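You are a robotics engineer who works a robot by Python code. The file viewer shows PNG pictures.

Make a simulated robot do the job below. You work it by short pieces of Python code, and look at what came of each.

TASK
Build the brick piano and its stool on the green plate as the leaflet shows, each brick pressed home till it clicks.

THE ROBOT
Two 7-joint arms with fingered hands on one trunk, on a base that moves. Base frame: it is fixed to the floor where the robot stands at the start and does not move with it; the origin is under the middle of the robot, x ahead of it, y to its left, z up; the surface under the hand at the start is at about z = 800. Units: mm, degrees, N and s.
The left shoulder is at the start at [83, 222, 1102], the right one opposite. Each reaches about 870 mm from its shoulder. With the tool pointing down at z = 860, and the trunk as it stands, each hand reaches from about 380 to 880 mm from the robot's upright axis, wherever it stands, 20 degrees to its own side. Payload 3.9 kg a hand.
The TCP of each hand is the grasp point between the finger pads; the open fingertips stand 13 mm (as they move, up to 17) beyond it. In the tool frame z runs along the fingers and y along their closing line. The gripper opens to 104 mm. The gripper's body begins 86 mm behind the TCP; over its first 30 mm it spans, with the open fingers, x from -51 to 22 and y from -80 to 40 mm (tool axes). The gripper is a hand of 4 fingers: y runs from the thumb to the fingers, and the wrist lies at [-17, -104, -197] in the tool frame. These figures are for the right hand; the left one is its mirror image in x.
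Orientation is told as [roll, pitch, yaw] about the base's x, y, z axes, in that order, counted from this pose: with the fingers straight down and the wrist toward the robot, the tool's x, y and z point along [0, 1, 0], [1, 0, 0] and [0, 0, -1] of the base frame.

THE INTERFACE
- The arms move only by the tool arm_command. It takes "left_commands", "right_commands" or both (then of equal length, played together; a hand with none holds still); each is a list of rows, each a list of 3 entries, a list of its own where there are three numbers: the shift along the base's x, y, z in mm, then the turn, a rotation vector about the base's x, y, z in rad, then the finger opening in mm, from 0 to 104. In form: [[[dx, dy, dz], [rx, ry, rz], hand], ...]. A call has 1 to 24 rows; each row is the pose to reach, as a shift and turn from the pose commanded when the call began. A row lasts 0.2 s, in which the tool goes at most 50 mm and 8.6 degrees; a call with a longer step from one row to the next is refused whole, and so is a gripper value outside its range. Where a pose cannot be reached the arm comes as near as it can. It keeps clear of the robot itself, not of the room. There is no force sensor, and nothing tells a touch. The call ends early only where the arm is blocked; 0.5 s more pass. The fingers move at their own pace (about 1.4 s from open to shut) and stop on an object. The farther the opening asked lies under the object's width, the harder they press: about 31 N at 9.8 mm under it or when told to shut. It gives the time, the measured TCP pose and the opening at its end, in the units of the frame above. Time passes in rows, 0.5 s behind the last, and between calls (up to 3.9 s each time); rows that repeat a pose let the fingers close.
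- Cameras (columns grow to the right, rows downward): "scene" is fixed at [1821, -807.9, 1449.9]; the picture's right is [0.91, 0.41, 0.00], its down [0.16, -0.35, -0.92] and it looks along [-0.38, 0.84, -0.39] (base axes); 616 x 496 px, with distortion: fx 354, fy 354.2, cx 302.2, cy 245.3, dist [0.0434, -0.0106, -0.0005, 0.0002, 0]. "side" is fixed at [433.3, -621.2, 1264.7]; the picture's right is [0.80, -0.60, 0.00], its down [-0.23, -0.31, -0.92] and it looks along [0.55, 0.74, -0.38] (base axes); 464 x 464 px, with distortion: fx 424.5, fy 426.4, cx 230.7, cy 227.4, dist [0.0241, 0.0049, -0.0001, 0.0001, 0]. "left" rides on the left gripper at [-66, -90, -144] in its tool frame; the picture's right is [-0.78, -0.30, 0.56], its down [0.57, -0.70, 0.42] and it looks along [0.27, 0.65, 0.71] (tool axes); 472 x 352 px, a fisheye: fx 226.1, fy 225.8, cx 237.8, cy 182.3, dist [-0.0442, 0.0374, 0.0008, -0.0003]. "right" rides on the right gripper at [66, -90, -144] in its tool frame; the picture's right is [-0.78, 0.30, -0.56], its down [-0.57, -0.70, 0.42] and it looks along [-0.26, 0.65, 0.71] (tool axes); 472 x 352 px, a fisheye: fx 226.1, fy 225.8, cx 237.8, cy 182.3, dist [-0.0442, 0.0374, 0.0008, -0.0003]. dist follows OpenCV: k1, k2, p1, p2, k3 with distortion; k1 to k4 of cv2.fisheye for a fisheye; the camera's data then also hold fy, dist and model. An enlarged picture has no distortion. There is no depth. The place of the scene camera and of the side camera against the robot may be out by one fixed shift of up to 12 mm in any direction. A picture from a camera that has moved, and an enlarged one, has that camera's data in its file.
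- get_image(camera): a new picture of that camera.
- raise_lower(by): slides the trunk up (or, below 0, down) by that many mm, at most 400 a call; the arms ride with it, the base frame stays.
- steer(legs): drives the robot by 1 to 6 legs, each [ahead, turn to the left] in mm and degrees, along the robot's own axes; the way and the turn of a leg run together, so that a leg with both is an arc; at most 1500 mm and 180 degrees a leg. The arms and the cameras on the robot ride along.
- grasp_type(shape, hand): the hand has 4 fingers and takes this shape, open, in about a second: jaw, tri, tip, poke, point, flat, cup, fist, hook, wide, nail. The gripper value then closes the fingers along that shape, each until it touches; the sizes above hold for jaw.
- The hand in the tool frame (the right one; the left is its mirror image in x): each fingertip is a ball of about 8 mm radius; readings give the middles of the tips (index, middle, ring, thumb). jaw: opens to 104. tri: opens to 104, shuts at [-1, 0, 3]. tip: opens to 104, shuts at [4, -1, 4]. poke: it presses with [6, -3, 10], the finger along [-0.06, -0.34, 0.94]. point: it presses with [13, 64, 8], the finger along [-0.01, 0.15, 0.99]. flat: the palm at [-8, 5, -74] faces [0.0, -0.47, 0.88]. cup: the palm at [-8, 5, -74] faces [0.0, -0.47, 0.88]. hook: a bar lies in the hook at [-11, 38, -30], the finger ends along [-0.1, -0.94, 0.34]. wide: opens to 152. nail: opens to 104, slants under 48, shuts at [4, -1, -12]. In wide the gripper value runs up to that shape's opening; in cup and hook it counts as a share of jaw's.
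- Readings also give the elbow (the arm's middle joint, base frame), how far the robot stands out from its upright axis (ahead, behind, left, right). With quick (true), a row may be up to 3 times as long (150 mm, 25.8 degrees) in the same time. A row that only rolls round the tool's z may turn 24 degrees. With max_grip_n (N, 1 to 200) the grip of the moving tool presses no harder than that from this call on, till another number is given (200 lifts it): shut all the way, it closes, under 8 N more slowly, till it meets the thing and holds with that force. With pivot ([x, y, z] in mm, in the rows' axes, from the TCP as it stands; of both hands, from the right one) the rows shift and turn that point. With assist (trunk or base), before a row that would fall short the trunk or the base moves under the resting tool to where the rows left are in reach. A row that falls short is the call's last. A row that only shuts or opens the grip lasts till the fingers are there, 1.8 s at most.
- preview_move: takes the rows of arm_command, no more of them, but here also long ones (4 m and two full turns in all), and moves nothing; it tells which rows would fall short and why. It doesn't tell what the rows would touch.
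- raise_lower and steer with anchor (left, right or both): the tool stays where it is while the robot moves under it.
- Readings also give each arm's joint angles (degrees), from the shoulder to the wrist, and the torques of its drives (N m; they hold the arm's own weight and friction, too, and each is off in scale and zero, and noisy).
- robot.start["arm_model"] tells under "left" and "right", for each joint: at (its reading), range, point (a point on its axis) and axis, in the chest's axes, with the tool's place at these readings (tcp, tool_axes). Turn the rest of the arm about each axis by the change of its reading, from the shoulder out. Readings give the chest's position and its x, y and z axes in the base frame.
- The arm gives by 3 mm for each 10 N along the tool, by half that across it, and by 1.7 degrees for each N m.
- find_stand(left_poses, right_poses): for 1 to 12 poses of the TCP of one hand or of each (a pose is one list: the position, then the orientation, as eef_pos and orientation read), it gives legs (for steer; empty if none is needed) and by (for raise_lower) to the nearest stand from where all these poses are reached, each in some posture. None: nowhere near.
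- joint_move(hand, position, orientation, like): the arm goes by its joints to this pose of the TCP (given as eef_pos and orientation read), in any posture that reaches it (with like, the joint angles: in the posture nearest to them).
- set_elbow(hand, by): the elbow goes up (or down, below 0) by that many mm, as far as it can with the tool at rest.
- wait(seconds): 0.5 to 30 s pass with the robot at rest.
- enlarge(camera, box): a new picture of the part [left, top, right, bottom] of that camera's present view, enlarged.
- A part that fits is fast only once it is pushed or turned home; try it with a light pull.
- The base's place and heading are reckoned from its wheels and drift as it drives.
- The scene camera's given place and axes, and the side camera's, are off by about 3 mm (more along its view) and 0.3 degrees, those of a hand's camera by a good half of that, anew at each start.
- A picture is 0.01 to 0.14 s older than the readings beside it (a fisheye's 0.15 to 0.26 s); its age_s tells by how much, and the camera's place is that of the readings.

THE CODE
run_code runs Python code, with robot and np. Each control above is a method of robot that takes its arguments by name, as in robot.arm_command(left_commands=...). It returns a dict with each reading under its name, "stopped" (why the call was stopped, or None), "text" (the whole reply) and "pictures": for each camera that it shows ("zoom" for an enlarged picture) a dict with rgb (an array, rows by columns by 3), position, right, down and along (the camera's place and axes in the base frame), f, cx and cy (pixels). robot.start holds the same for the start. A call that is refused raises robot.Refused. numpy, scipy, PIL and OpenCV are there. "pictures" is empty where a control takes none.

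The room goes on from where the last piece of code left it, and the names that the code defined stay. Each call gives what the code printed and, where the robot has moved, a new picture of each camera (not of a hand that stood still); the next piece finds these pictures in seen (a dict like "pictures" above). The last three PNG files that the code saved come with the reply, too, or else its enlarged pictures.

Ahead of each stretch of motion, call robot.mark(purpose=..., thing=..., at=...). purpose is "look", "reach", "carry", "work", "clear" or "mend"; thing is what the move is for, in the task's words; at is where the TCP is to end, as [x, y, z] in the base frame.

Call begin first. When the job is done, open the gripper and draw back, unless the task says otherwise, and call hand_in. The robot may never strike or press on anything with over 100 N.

Request:
begin()

```text
The code runs in /workdir/runs/start0.
time: 0.0
left_eef_pos: [547.9, 310.8, 1084.1]
left_orientation: [0.0, 0.0, -0.1]
left_width: 103.5
left_shape: jaw
left_fingertips: [[-12.2, 59.4, 2.4], [11.3, 60.8, 3.4], [34.9, 60.6, -0.4], [-0.5, -60.7, 1.3]]
left_joint angles: [39.5, 58.4, 0.6, 119.6, 59.3, -108.1, 35.6]
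left_joint torques: [12.75, 8.06, 6.86, 2.24, -0.86, 0.69, -0.02]
left_elbow: [244.0, 448.8, 1015.4]
right_eef_pos: [540.1, -207.0, 1031.3]
right_orientation: [-0.1, 0.0, -0.2]
right_width: 103.6
right_shape: jaw
right_fingertips: [[12.4, 58.8, 2.6], [-10.6, 60.1, 4.6], [-34.8, 58.7, 0.2], [0.3, -60.1, 0.5]]
right_joint angles: [72.2, 89.9, -54.8, 132.3, 74.2, -74.5, 64.8]
right_joint torques: [9.58, 5.17, 12.07, -1.21, -0.99, 0.34, -0.02]
right_elbow: [199.7, -483.1, 1173.8]
trunk travel left (down, up): [-550.0, 390.0]
robot x, y, heading: [-2.7, 0.4, 0.2]
stands out: [625.0, 235.0, 529.0, 550.0]
chest position: [0.6, 0.2, 1097.4]
chest axes: [[1.0, 0.0, -0.0002], [0.0, 1.0, 0.0], [0.0002, 0.0, 1.0]]
at 0 s; pictures: scene, right, left, side
```

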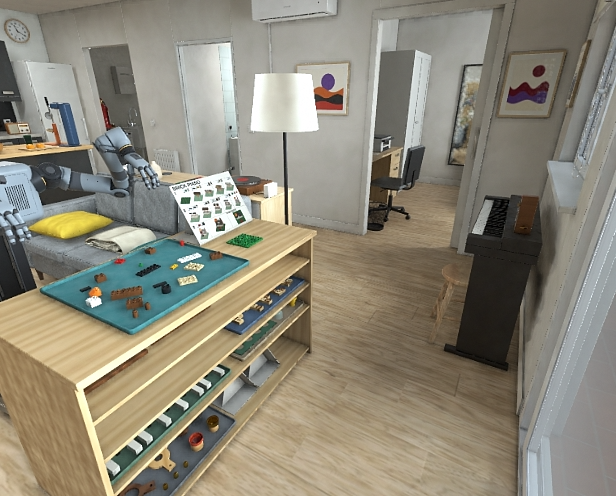

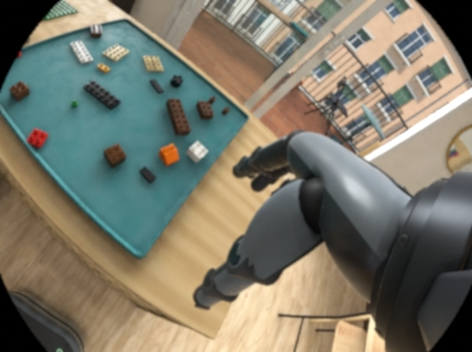

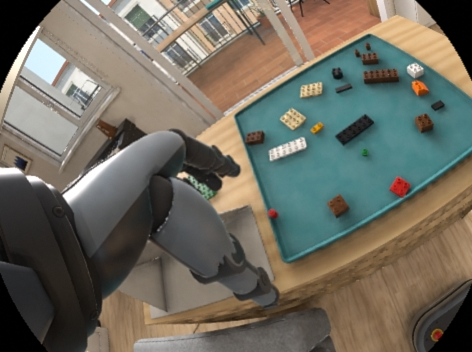

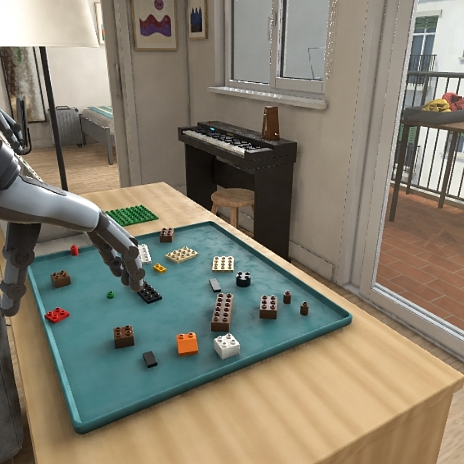

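```python
from PIL import Image
import cv2
def save(p,name):
    Image.fromarray(np.asarray(p['rgb']).astype(np.uint8)).save(name)
r=robot.enlarge(camera='scene',box=[165,165,265,255])
print(r['text'])
p=r['pictures']['zoom']
print({k:(v if k!='rgb' else np.shape(v)) for k,v in p.items()})
save(p,'leaf.png')
print(robot.start.keys())
print(robot.start['arm_model'])
for c,p in robot.start['pictures'].items():
    print(c,{k:(v if k!='rgb' else np.shape(v)) for k,v in p.items()})
```

```text
5.58 times; it has an f, cx and cy of its own
{'position': array([1821. , -807.9, 1449.9]), 'right': array([0.9133, 0.4072, 0.    ]), 'down': array([ 0.1577, -0.3536, -0.922 ]), 'along': array([-0.3755,  0.8421, -0.3871]), 'f': 1974.6, 'cx': 791.8, 'cy': 446.2, 'age_s': 0.127, 'rgb': (500, 616, 3)}
dict_keys(['stopped', 'text', 'time', 'left_eef_pos', 'left_orientation', 'left_width', 'left_shape', 'left_fingertips', 'left_joint angles', 'left_joint torques', 'left_elbow', 'right_eef_pos', 'right_orientation', 'right_width', 'right_shape', 'right_fingertips', 'right_joint angles', 'right_joint torques', 'right_elbow', 'trunk travel left (down, up)', 'robot x, y, heading', 'stands out', 'chest position', 'chest axes', 'pictures', 'arm_model'])
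{'left': {'at': [39.53, 58.44, 0.63, 119.58, 59.34, -108.1, 35.63], 'range': [[-66.0, 170.0], [-23.0, 147.0], [-147.0, 147.0], [2.0, 144.0], [-164.0, 164.0], [-115.0, 115.0], [-172.0, 172.0]], 'point': [[69.8, 153.5, 0.1], [82.9, 221.6, 4.6], [124.4, 291.2, -26.6], [244.1, 447.9, -80.9], [314.7, 405.6, -3.4], [443.1, 327.3, 183.4], [476.2, 327.4, 139.5]], 'axis': [[0.0, -0.9553, -0.2955], [0.7712, -0.1881, 0.6082], [-0.4786, -0.8013, 0.3591], [0.4282, -0.57, -0.7012], [-0.4304, 0.5537, -0.7129], [-0.4651, -0.8129, -0.3505], [-0.6017, -0.0002, 0.7987]], 'slides': [False, False, False, False, False, False, False], 'tcp': [547.5, 310.6, -13.2], 'tool_axes': [[-0.0003, 1.0, 0.0], [1.0, 0.0003, -0.0002], [-0.0002, 0.0, -1.0]]}, 'right': {'at': [72.22, 89.91, -54.81, 132.32, 74.22, -74.55, 64.8], 'range': [[-66.0, 170.0], [-23.0, 147.0], [-147.0, 147.0], [2.0, 144.0], [-164.0, 164.0], [-115.0, 115.0], [-172.0, 172.0]], 'point': [[69.8, -153.6, 0.1], [89.4, -218.9, 13.7], [113.9, -300.3, 30.7], [198.5, -480.8, 77.0], [276.5, -399.9, 89.6], [434.3, -224.2, 131.2], [467.4, -224.2, 87.2]], 'axis': [[0.0, -0.9553, 0.2955], [-0.3052, -0.2814, -0.9098], [0.2827, -0.939, 0.1956], [-0.2746, 0.1161, 0.9545], [0.4891, 0.8715, 0.0347], [0.7219, -0.4269, 0.5446], [0.6021, -0.0004, -0.7984]], 'slides': [False, False, False, False, False, False, False], 'tcp': [538.9, -207.4, -65.3], 'tool_axes': [[0.0013, 1.0, 0.0005], [1.0, -0.0013, 0.0003], [0.0003, 0.0005, -1.0]]}}
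scene {'position': array([1821. , -807.9, 1449.9]), 'right': array([0.9133, 0.4072, 0.    ]), 'down': array([ 0.1577, -0.3536, -0.922 ]), 'along': array([-0.3755,  0.8421, -0.3871]), 'f': 354.0, 'cx': 302.2, 'cy': 245.3, 'fy': 354.2, 'dist': array([ 0.0434, -0.0106, -0.0005,  0.0002,  0.    ]), 'model': 'radial', 'age_s': 0.127, 'rgb': (496, 616, 3)}
right {'position': array([ 449.7, -140.1, 1175.5]), 'right': array([ 0.2952, -0.7763,  0.557 ]), 'down': array([-0.7029, -0.5713, -0.4237]), 'along': array([ 0.6471, -0.2664, -0.7143]), 'f': 226.1, 'cx': 237.8, 'cy': 182.3, 'fy': 225.8, 'dist': array([-0.0442,  0.0374,  0.0008, -0.0003]), 'model': 'fisheye', 'age_s': 0.237, 'rgb': (352, 472, 3)}
left {'position': array([ 457.6,  243.3, 1226.9]), 'right': array([-0.2972, -0.7758, -0.5565]), 'down': array([-0.7006,  0.5732, -0.4251]), 'along': array([ 0.6488,  0.2636, -0.7139]), 'f': 226.1, 'cx': 237.8, 'cy': 182.3, 'fy': 225.8, 'dist': array([-0.0442,  0.0374,  0.0008, -0.0003]), 'model': 'fisheye', 'age_s': 0.207, 'rgb': (352, 472, 3)}
side {'position': array([ 433.3, -621.2, 1264.7]), 'right': array([ 0.8009, -0.5987,  0.    ]), 'down': array([-0.229 , -0.3063, -0.924 ]), 'along': array([ 0.5532,  0.74  , -0.3825]), 'f': 424.5, 'cx': 230.7, 'cy': 227.4, 'fy': 426.4, 'dist': array([ 0.0241,  0.0049, -0.0001,  0.0001,  0.    ]), 'model': 'radial', 'age_s': 0.1, 'rgb': (464, 464, 3)}
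at 0 s; pictures: leaf.png
```

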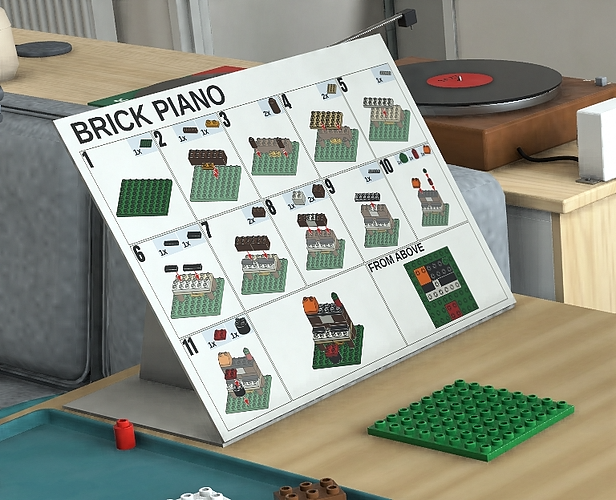

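```python
def zoom(cam,box,name=None):
    r=robot.enlarge(camera=cam,box=box); p=r['pictures']['zoom']
    if name: save(p,name)
    return p
z1=zoom('scene',[168,178,218,218],'a.png')
z2=zoom('scene',[205,168,255,208],'b.png')
z3=zoom('scene',[185,200,250,250],'c.png')
print(z1['f'],z1['rgb'].shape)
```

```text
4399.7 (500, 616, 3)
at 0 s; pictures: a.png, b.png, c.png
```

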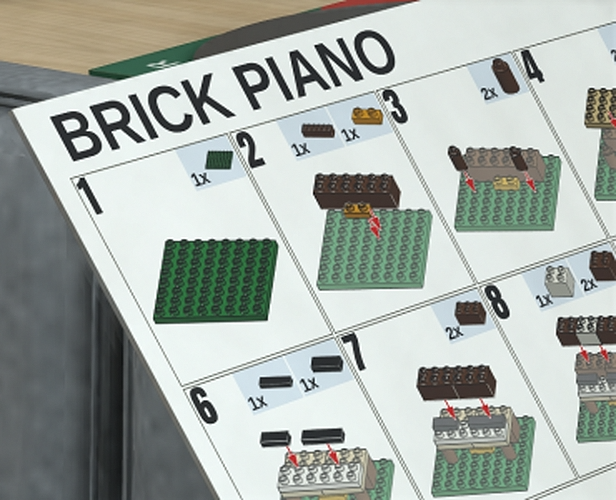

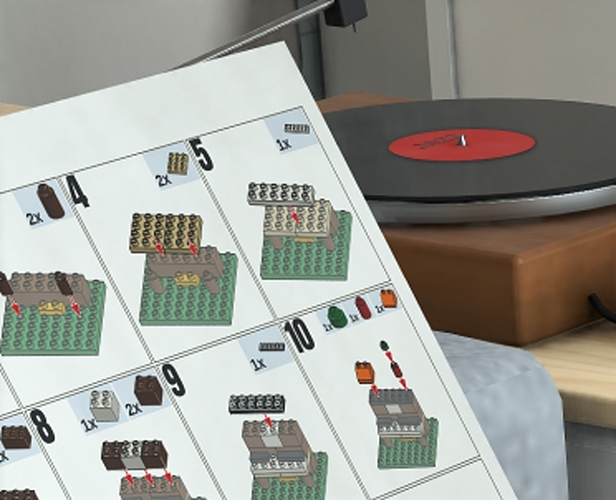

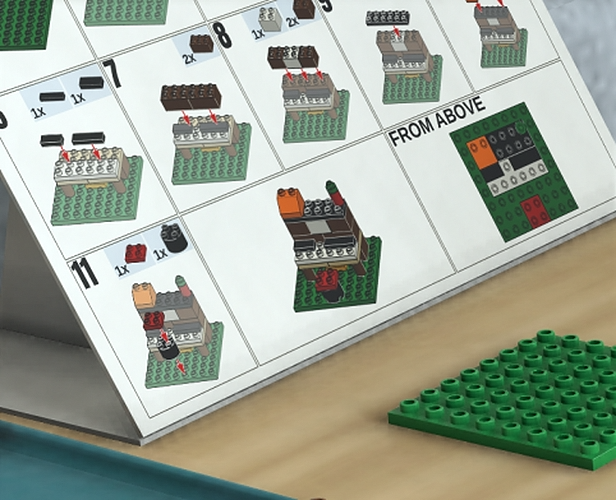

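```python
def ray(p,u,v):
    # direction in base frame for pixel
    if 'model' in p and p.get('dist') is not None:
        K=np.array([[p['f'],0,p['cx']],[0,p.get('fy',p['f']),p['cy']],[0,0,1.]])
        pt=np.array([[[u,v]]],dtype=np.float64)
        if p['model']=='fisheye': x,y=cv2.fisheye.undistortPoints(pt,K,np.array(p['dist'],float).reshape(4,1))[0,0]
        else: x,y=cv2.undistortPoints(pt,K,np.array(p['dist'],float))[0,0]
    else:
        x=(u-p['cx'])/p['f']; y=(v-p['cy'])/p['f']
    d=x*np.array(p['right'])+y*np.array(p['down'])+np.array(p['along'])
    return d/np.linalg.norm(d)
def proj(p,P):
    P=np.atleast_2d(np.array(P,float))-np.array(p['position'])
    c=np.stack([P@np.array(p['right']),P@np.array(p['down']),P@np.array(p['along'])],1)
    if 'model' in p and p.get('dist') is not None:
        K=np.array([[p['f'],0,p['cx']],[0,p.get('fy',p['f']),p['cy']],[0,0,1.]])
        if p['model']=='fisheye':
            o=cv2.fisheye.projectPoints(c.reshape(-1,1,3),np.zeros(3),np.zeros(3),K,np.array(p['dist'],float).reshape(4,1))[0]
        else: o=cv2.projectPoints(c.reshape(-1,1,3),np.zeros(3),np.zeros(3),K,np.array(p['dist'],float))[0]
        return o.reshape(-1,2)
    return np.stack([p['cx']+p['f']*c[:,0]/c[:,2],p['cy']+p['f']*c[:,1]/c[:,2]],1)
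def onz(p,u,v,z):
    d=ray(p,u,v); o=np.array(p['position']); return o+d*(z-o[2])/d[2]
def tri(obs):
    A=np.zeros((3,3));b=np.zeros(3)
    for p,u,v in obs:
        d=ray(p,u,v);M=np.eye(3)-np.outer(d,d);A+=M;b+=M@np.array(p['position'])
    X=np.linalg.solve(A,b)
    return X,[np.linalg.norm(np.cross(X-np.array(p['position']),ray(p,u,v))) for p,u,v in obs]
L0=zoom('scene',[168,170,258,246],'a.png')
print(L0['f'],L0['rgb'].shape,L0['cx'],L0['cy'])
```

```text
2339.0 (500, 616, 3) 894.4 495.6
at 0 s; pictures: a.png
```

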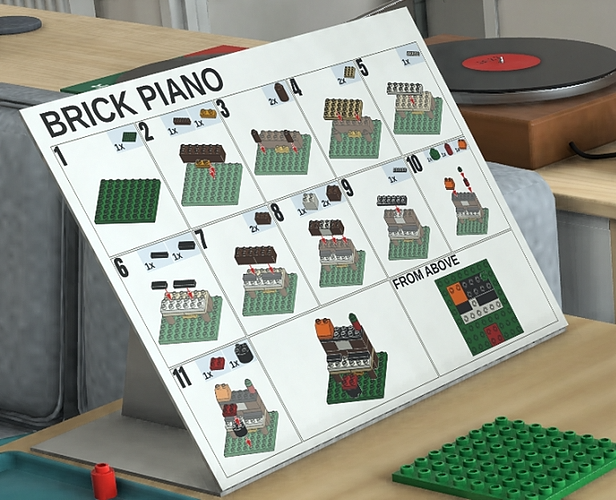

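```python
src=np.float32([[20,110],[406,7],[567,325],[222,491]])
W,H=2100,1500
Hm=cv2.getPerspectiveTransform(src,np.float32([[0,0],[W,0],[W,H],[0,H]]))
# use several finer zooms
def warpfrom(z):
    # map z pixels -> L0 pixels
    s=L0['f']/z['f']
    A=np.array([[s,0,L0['cx']-s*z['cx']],[0,s,L0['cy']-s*z['cy']],[0,0,1]])
    M=Hm@A
    im=cv2.warpPerspective(np.asarray(z['rgb']).astype(np.uint8),M,(W,H),flags=cv2.INTER_CUBIC)
    m=cv2.warpPerspective(np.ones(z['rgb'].shape[:2],np.uint8),M,(W,H),flags=cv2.INTER_NEAREST)
    return im,cv2.erode(m,np.ones((15,15),np.uint8))
base,_=warpfrom(L0)
for box in [[168,178,218,218],[205,168,255,208],[185,205,235,246],[210,195,260,236]]:
    z=zoom('scene',box); im,m=warpfrom(z); base[m>0]=im[m>0]
Image.fromarray(base[150:1050,:1100]).save('a.png')
Image.fromarray(base[150:1050,1000:]).save('b.png')
Image.fromarray(base[950:,:]).save('c.png')
```

```text
at 0 s; pictures: a.png, b.png
```

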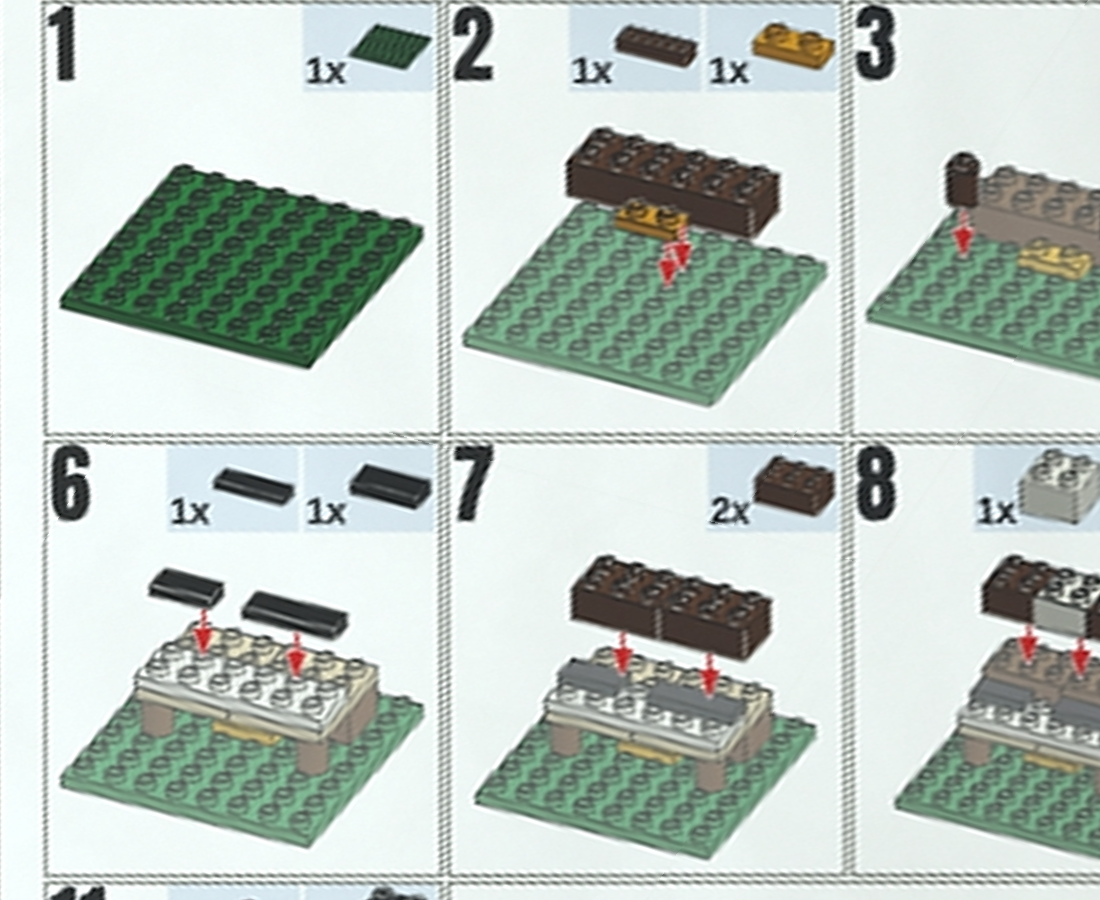

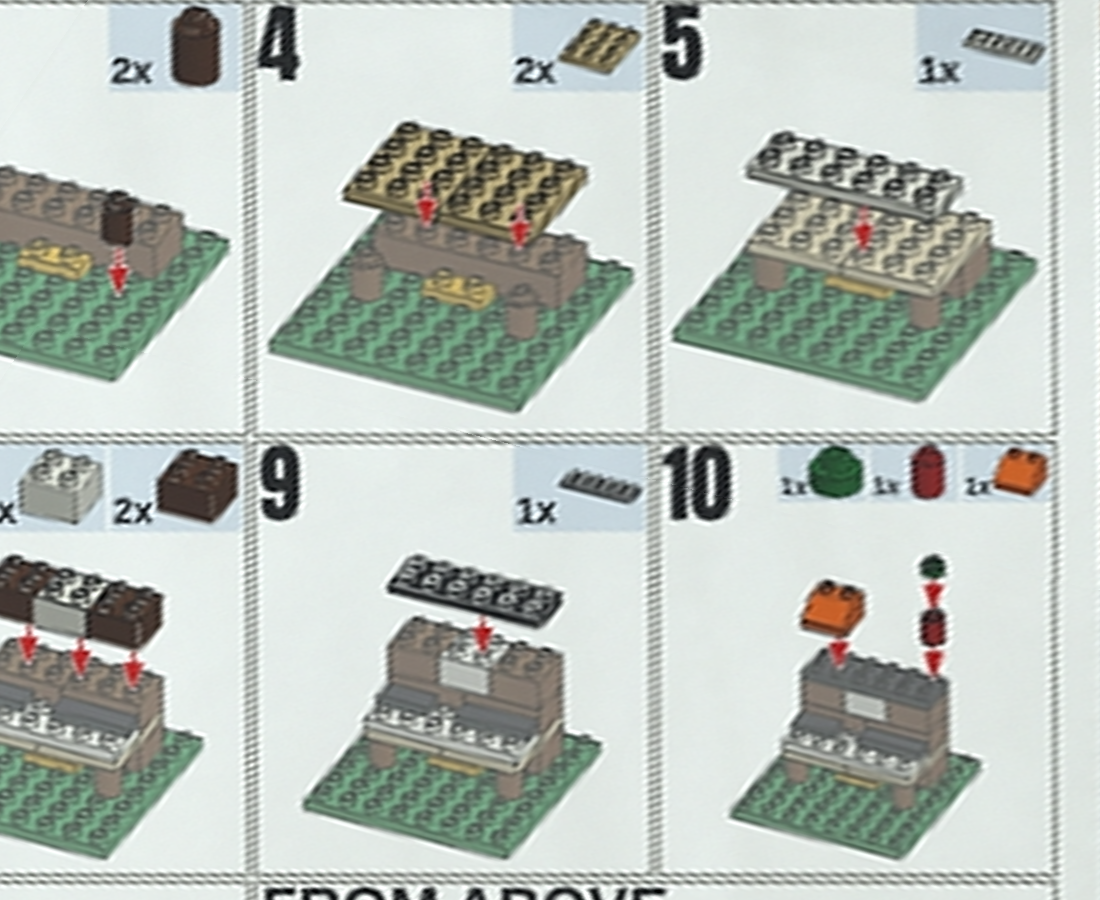

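```python
Image.fromarray(base[1000:,:1100]).save('d.png')
Image.fromarray(base[1000:,1100:]).resize((1500,750),Image.BICUBIC).save('e.png')
```

```text
at 0 s; pictures: d.png, e.png
```

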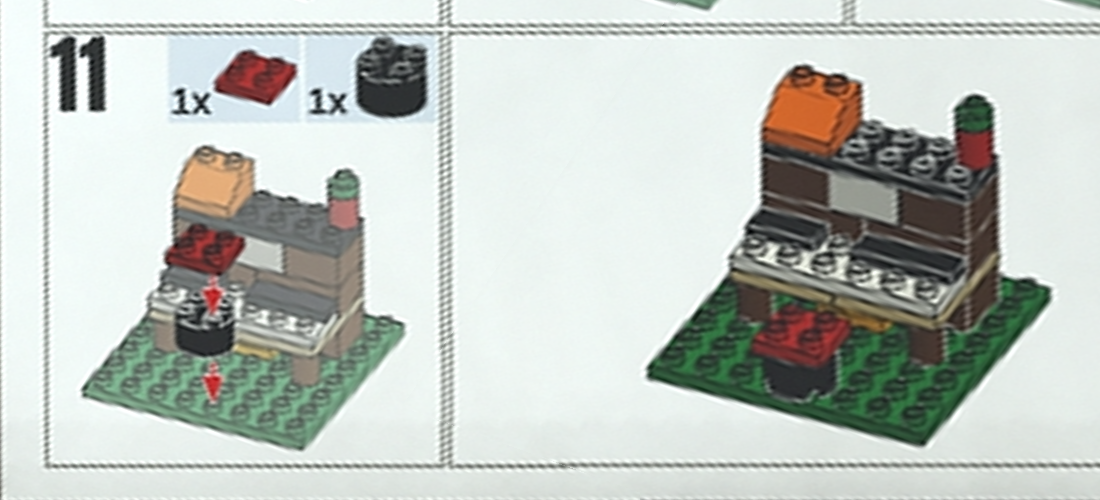

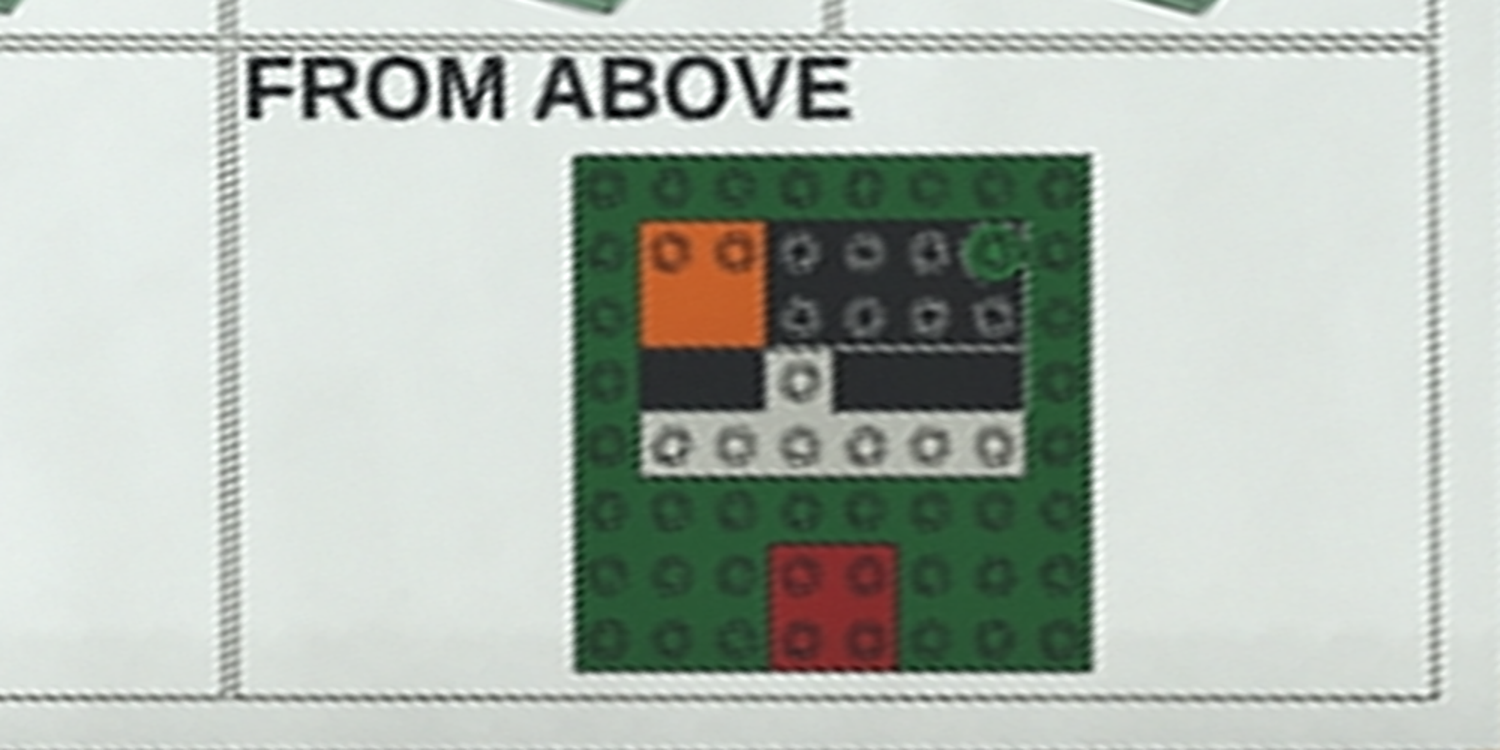

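```python
T1=zoom('side',[20,195,240,345],'a.png')
T2=zoom('side',[130,240,330,380],'b.png')
T3=zoom('scene',[70,235,230,325],'c.png')
```

```text
at 0 s; pictures: a.png, b.png, c.png
```

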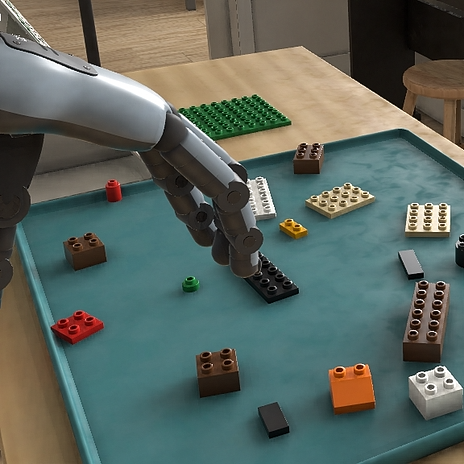

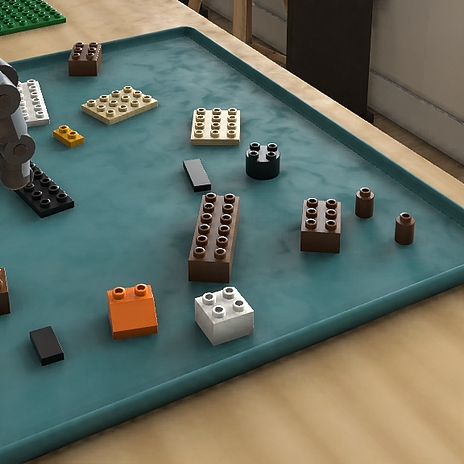

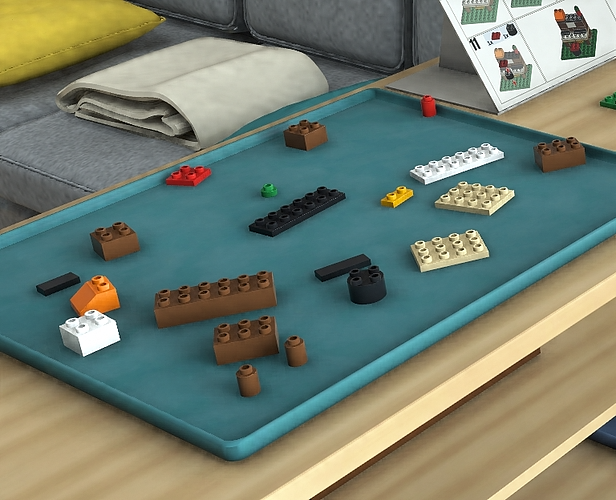

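```python
P1=zoom('side',[95,190,170,240],'a.png')
P2=zoom('scene',[215,222,275,258],'b.png')
for p in (P1,P2,T1,T2,T3): print(p['f'],p['cx'],p['cy'],p['rgb'].shape)
S=robot.start['pictures']
for nm,a,b in [('red1x1',(114,183),(428,99)),('brown rnd',(364,191),(294,341)),('brown rnd2',(405,217),(247,368))]:
    print(nm,tri([(T1 if nm=='red1x1' else T2,*a),(T3,*b)]))
```

```text
2635.8 840.3 308.6 (464, 464, 3)
3643.9 895.3 304.7 (500, 616, 3)
900.5 444.2 142.2 (464, 464, 3)
986.2 233.5 41.4 (464, 464, 3)
1392.8 899.1 114.3 (500, 616, 3)
red1x1 (array([690.9439549 , 357.90831904, 827.32557179]), [np.float64(1.8300271243674644), np.float64(1.830027124367536)])
brown rnd (array([ 956.87516606, -105.3595519 ,  827.31301702]), [np.float64(1.139760445704527), np.float64(1.139760445704479)])
brown rnd2 (array([ 955.69550452, -153.55976055,  827.94469141]), [np.float64(2.3856333522265505), np.float64(2.385633352226667)])
at 0 s; pictures: a.png, b.png
```

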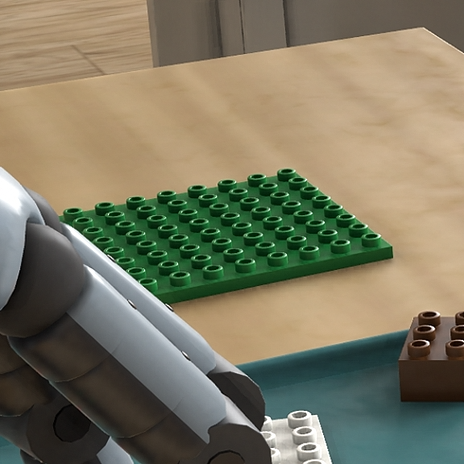

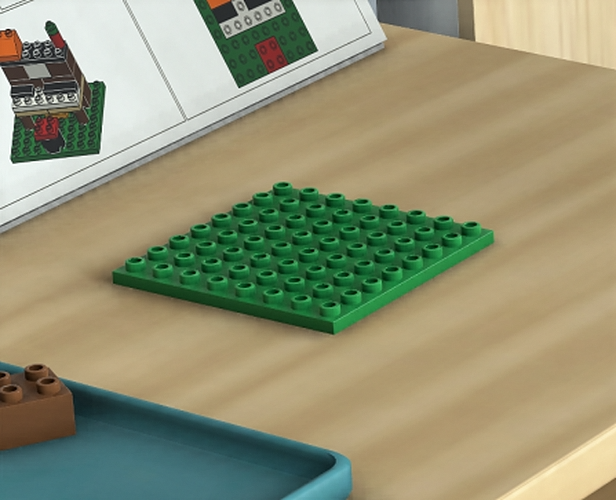

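```python
for a,b in [((372,237),(330,305)),((287,172),(471,225)),((73,211),(282,185))]:
    print(tri([(P1,*a),(P2,*b)]))
print(onz(P2,135,261,811))
print('leaflet')
for uv in [(222,491),(567,325)]: print(onz(L0,*uv,802))
print(onz(L0,28,450,800))
sc=S['scene']
print('table',[onz(sc,*uv,800).round() for uv in [(75,383),(316,231),(250,218),(0,300)]])
print('tray',[onz(sc,*uv,812).round() for uv in [(131,331),(249,261),(168,238),(39,289)]])
A1=zoom('left',[230,30,472,270],'a.png')
A2=zoom('right',[0,0,260,260],'b.png')
print(A1['f'],A2['f'])
```

```text
(array([968.0316889 , 475.89245143, 808.80113951]), [np.float64(2.6489886747301625), np.float64(2.648988674730317)])
(array([976.78529069, 587.24720472, 808.92249894]), [np.float64(2.734941037531669), np.float64(2.7349410375316823)])
(array([864.90984445, 596.21714115, 809.18689824]), [np.float64(2.4062532494932203), np.float64(2.406253249493505)])
[856.04564701 485.68842606 811.        ]
leaflet
[747.5316926  412.50154756 802.        ]
[778.12583905 834.664934   802.        ]
[558.83579175 421.31638109 800.        ]
table [array([1038., -411.,  800.]), array([1178.,  812.,  800.]), array([748., 856., 800.]), array([ 447., -253.,  800.])]
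tray [array([1008., -217.,  812.]), array([1067.,  333.,  812.]), array([569., 397., 812.]), array([ 514., -165.,  812.])]
166.2 170.9
at 0 s; pictures: a.png, b.png
```

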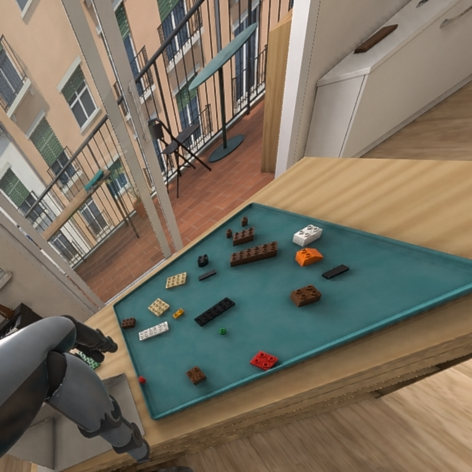

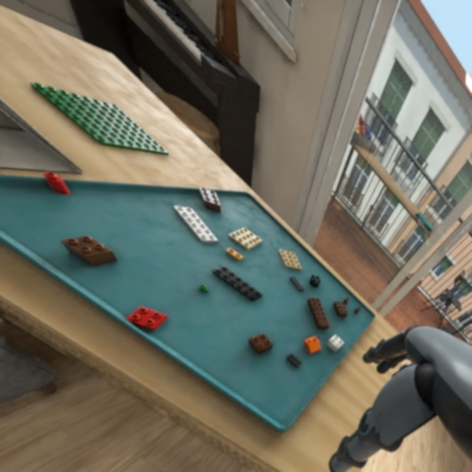

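```python
for c in ('left','right','scene'):
    Image.fromarray(S[c]['rgb']).resize((S[c]['rgb'].shape[1]*2,S[c]['rgb'].shape[0]*2),Image.BICUBIC).save(f'v_{c}.png')
```

```text
at 0 s; pictures: v_left.png, v_right.png, v_scene.png
```

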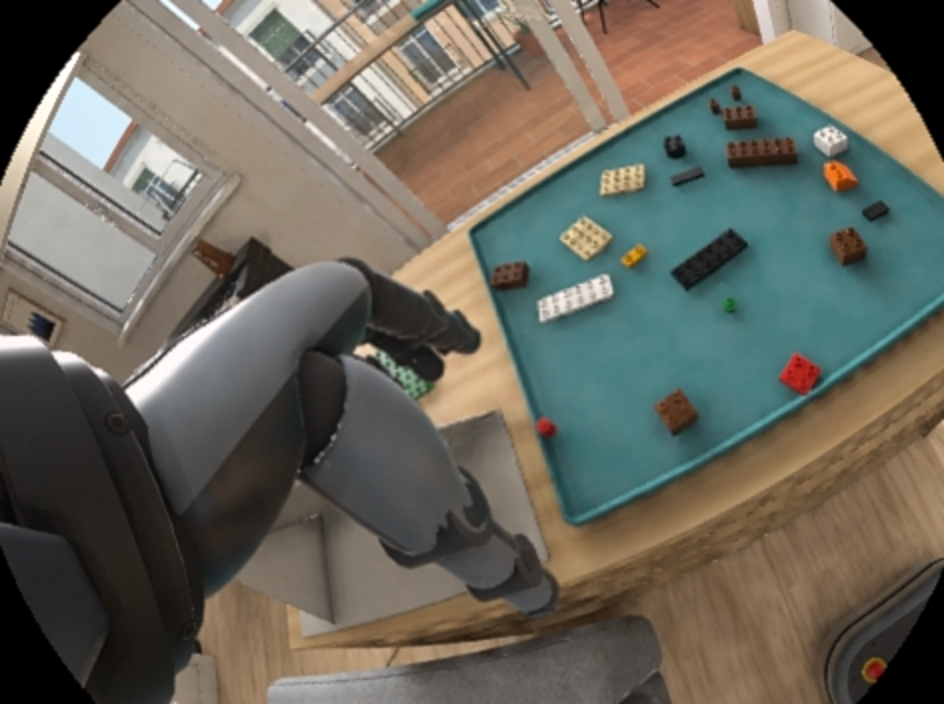

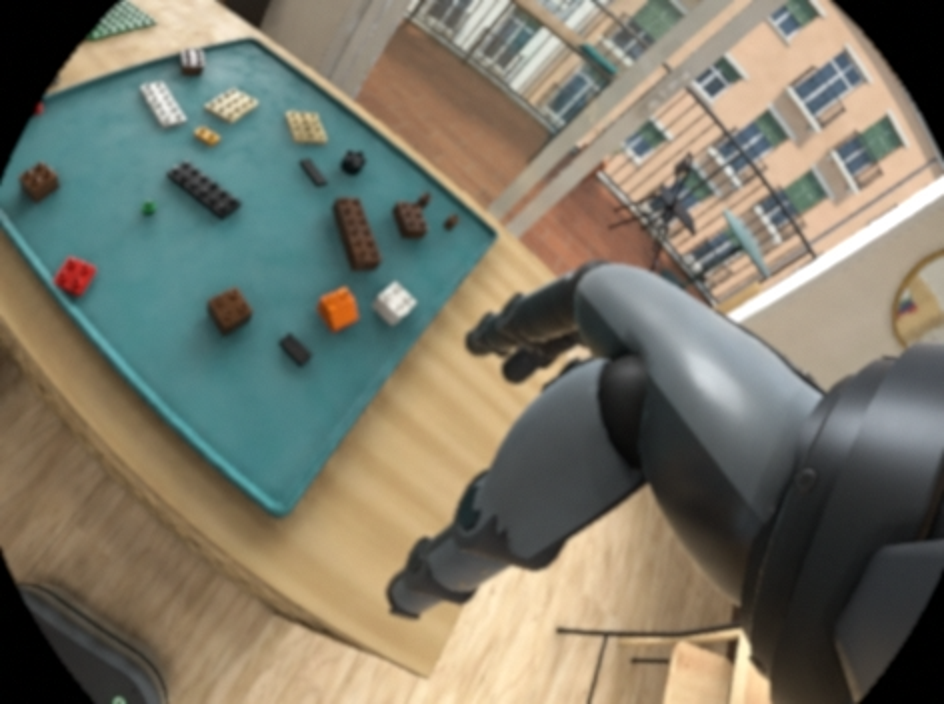

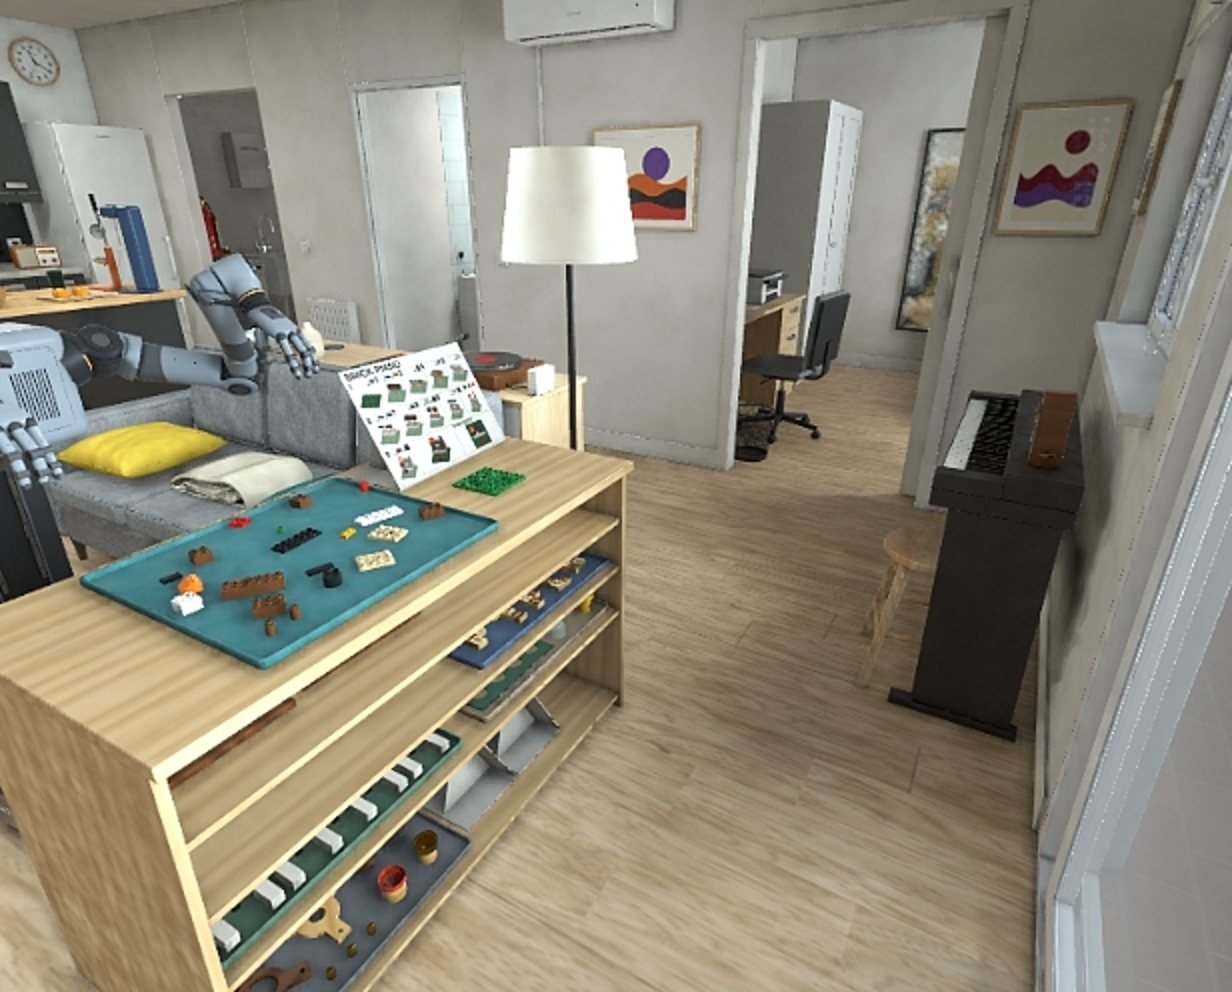

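```python
def ortho(p,x0,x1,y0,y1,z,res):
    # picture: up = +x, left = +y
    xs=np.arange(x1,x0,-res); ys=np.arange(y1,y0,-res)
    X,Y=np.meshgrid(xs,ys,indexing='ij')
    P=np.stack([X.ravel(),Y.ravel(),np.full(X.size,float(z))],1)
    c=(P-np.array(p['position']))@np.array(p['along'])
    uv=proj(p,P).astype(np.float32); uv[c<=1]=-10
    im=cv2.remap(np.asarray(p['rgb']).astype(np.uint8),uv[:,0].reshape(X.shape),uv[:,1].reshape(X.shape),cv2.INTER_CUBIC)
    return im
def grid(im,x0,x1,y0,y1,res,step):
    im=im.copy()
    for x in np.arange(np.ceil(x0/step)*step,x1,step):
        r=int((x1-x)/res); cv2.line(im,(0,r),(im.shape[1],r),(255,255,0),1); cv2.putText(im,'x%d'%x,(2,r-2),0,0.4,(255,0,0),1)
    for y in np.arange(np.ceil(y0/step)*step,y1,step):
        c=int((y1-y)/res); cv2.line(im,(c,0),(c,im.shape[0]),(255,255,0),1); cv2.putText(im,'y%d'%y,(c+2,12),0,0.4,(255,0,0),1)
    return im
B=(-800,2800,-2400,1600)
for c in ('left','right','scene'):
    Image.fromarray(grid(ortho(S[c],*B,0,4),*B,4,400)).save(f'v_{c}.png')
```

```text
at 0 s; pictures: v_left.png, v_right.png, v_scene.png
```

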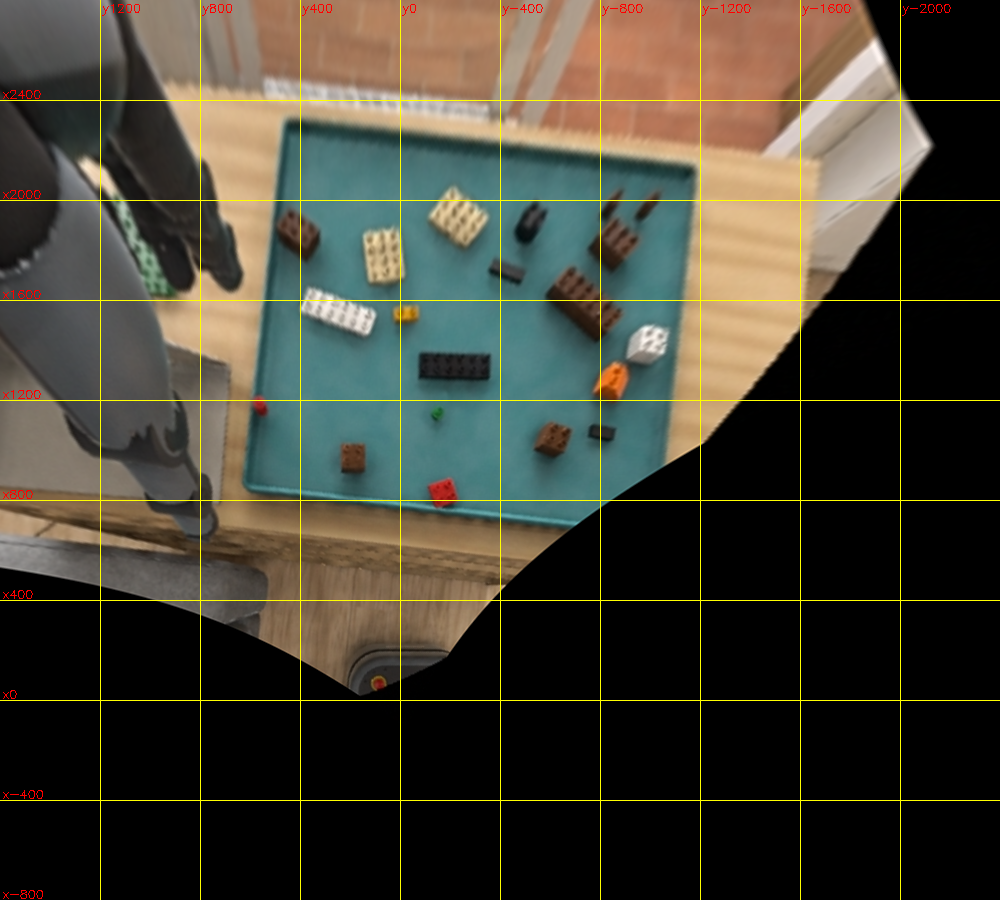

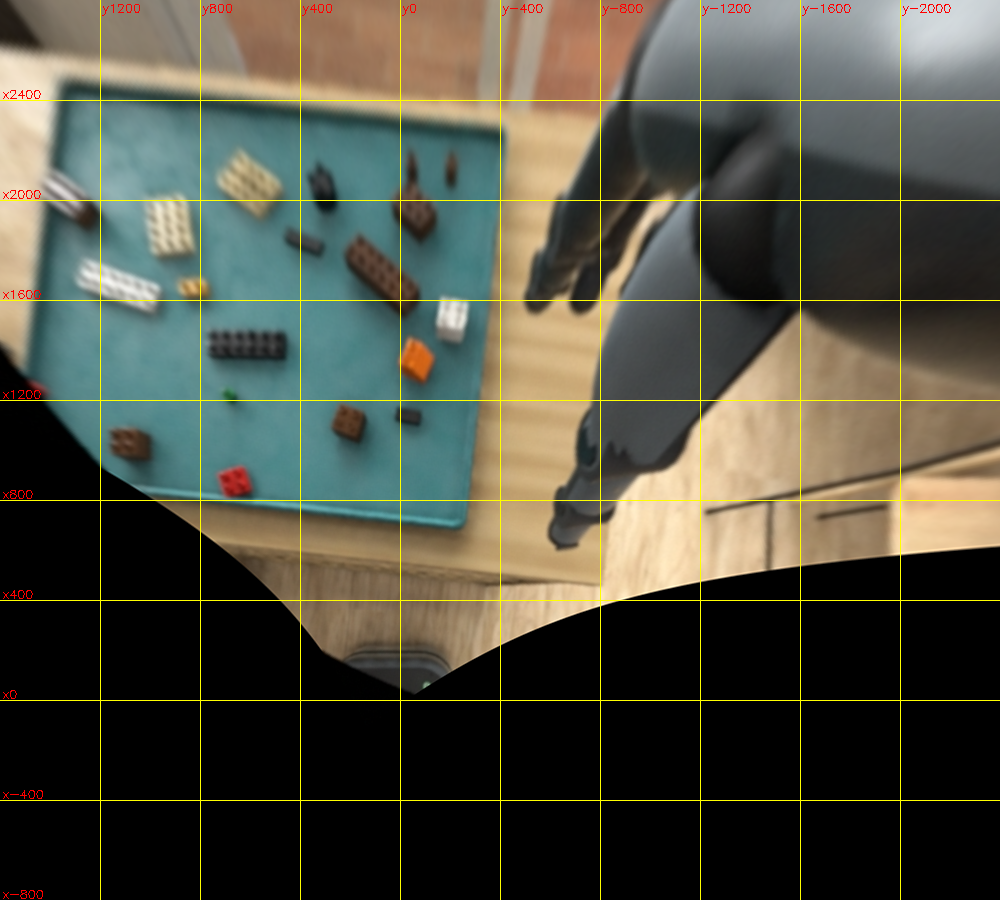

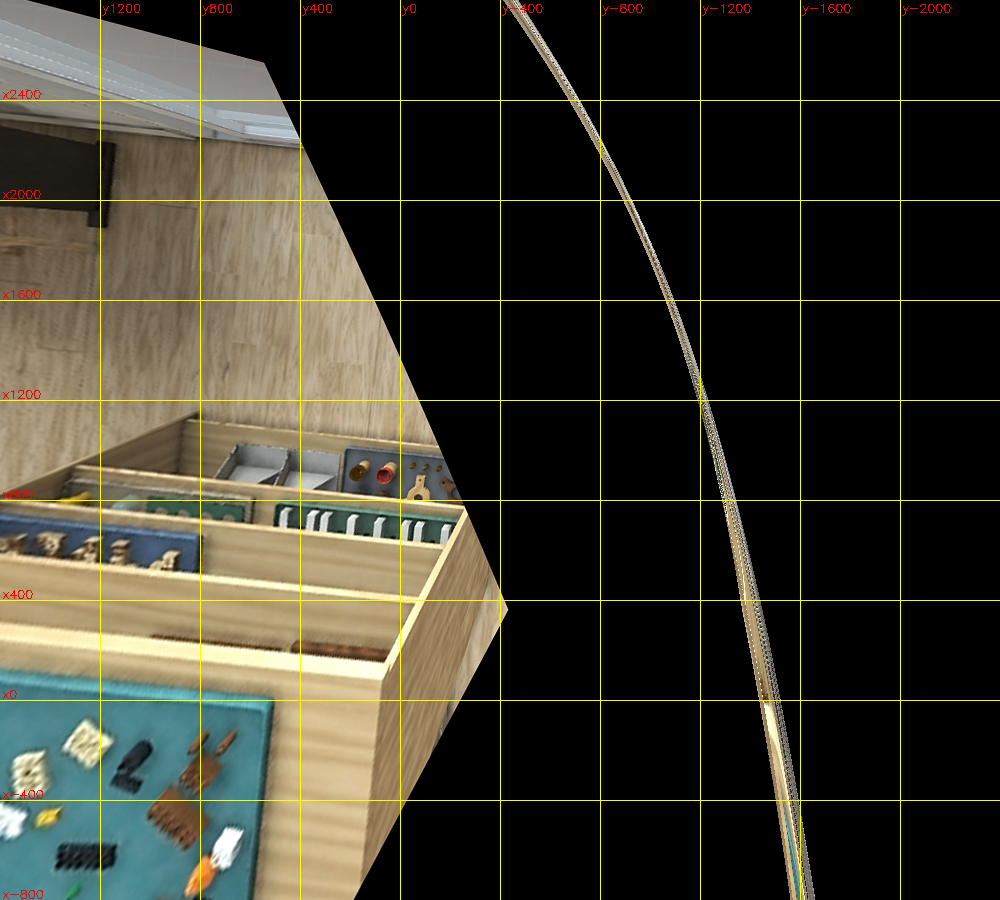

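```python
def mosaic(cam,boxes,B,z,res):
    out=None
    for b in boxes:
        p=zoom(cam,b); im=ortho(p,*B,z,res)
        q=dict(p); q['rgb']=np.full(p['rgb'].shape,255,np.uint8); m=ortho(q,*B,z,res)[...,0]==255
        m=cv2.erode(m.astype(np.uint8),np.ones((5,5),np.uint8))>0
        if out is None: out=im
        else: out[m]=im[m]
    return out
B=(520,1060,-220,420)
bx=[[u,v,u+80,v+64] for u in range(230,400,70) for v in range(20,260,55)]
ML=mosaic('left',[[230,30,472,270]]+[[u,v,u+80,v+60] for u in (235,300,365,392) for v in (35,85,135,175)],B,811,0.55)
Image.fromarray(grid(ML,*B,0.55,100)).save('a.png')
MS=mosaic('scene',[[30,230,260,340]]+[[u,v,u+90,v+70] for u in (70,140) for v in (232,262)],B,811,0.55)
Image.fromarray(grid(MS,*B,0.55,100)).save('b.png')
```

```text
at 0 s; pictures: a.png, b.png
```

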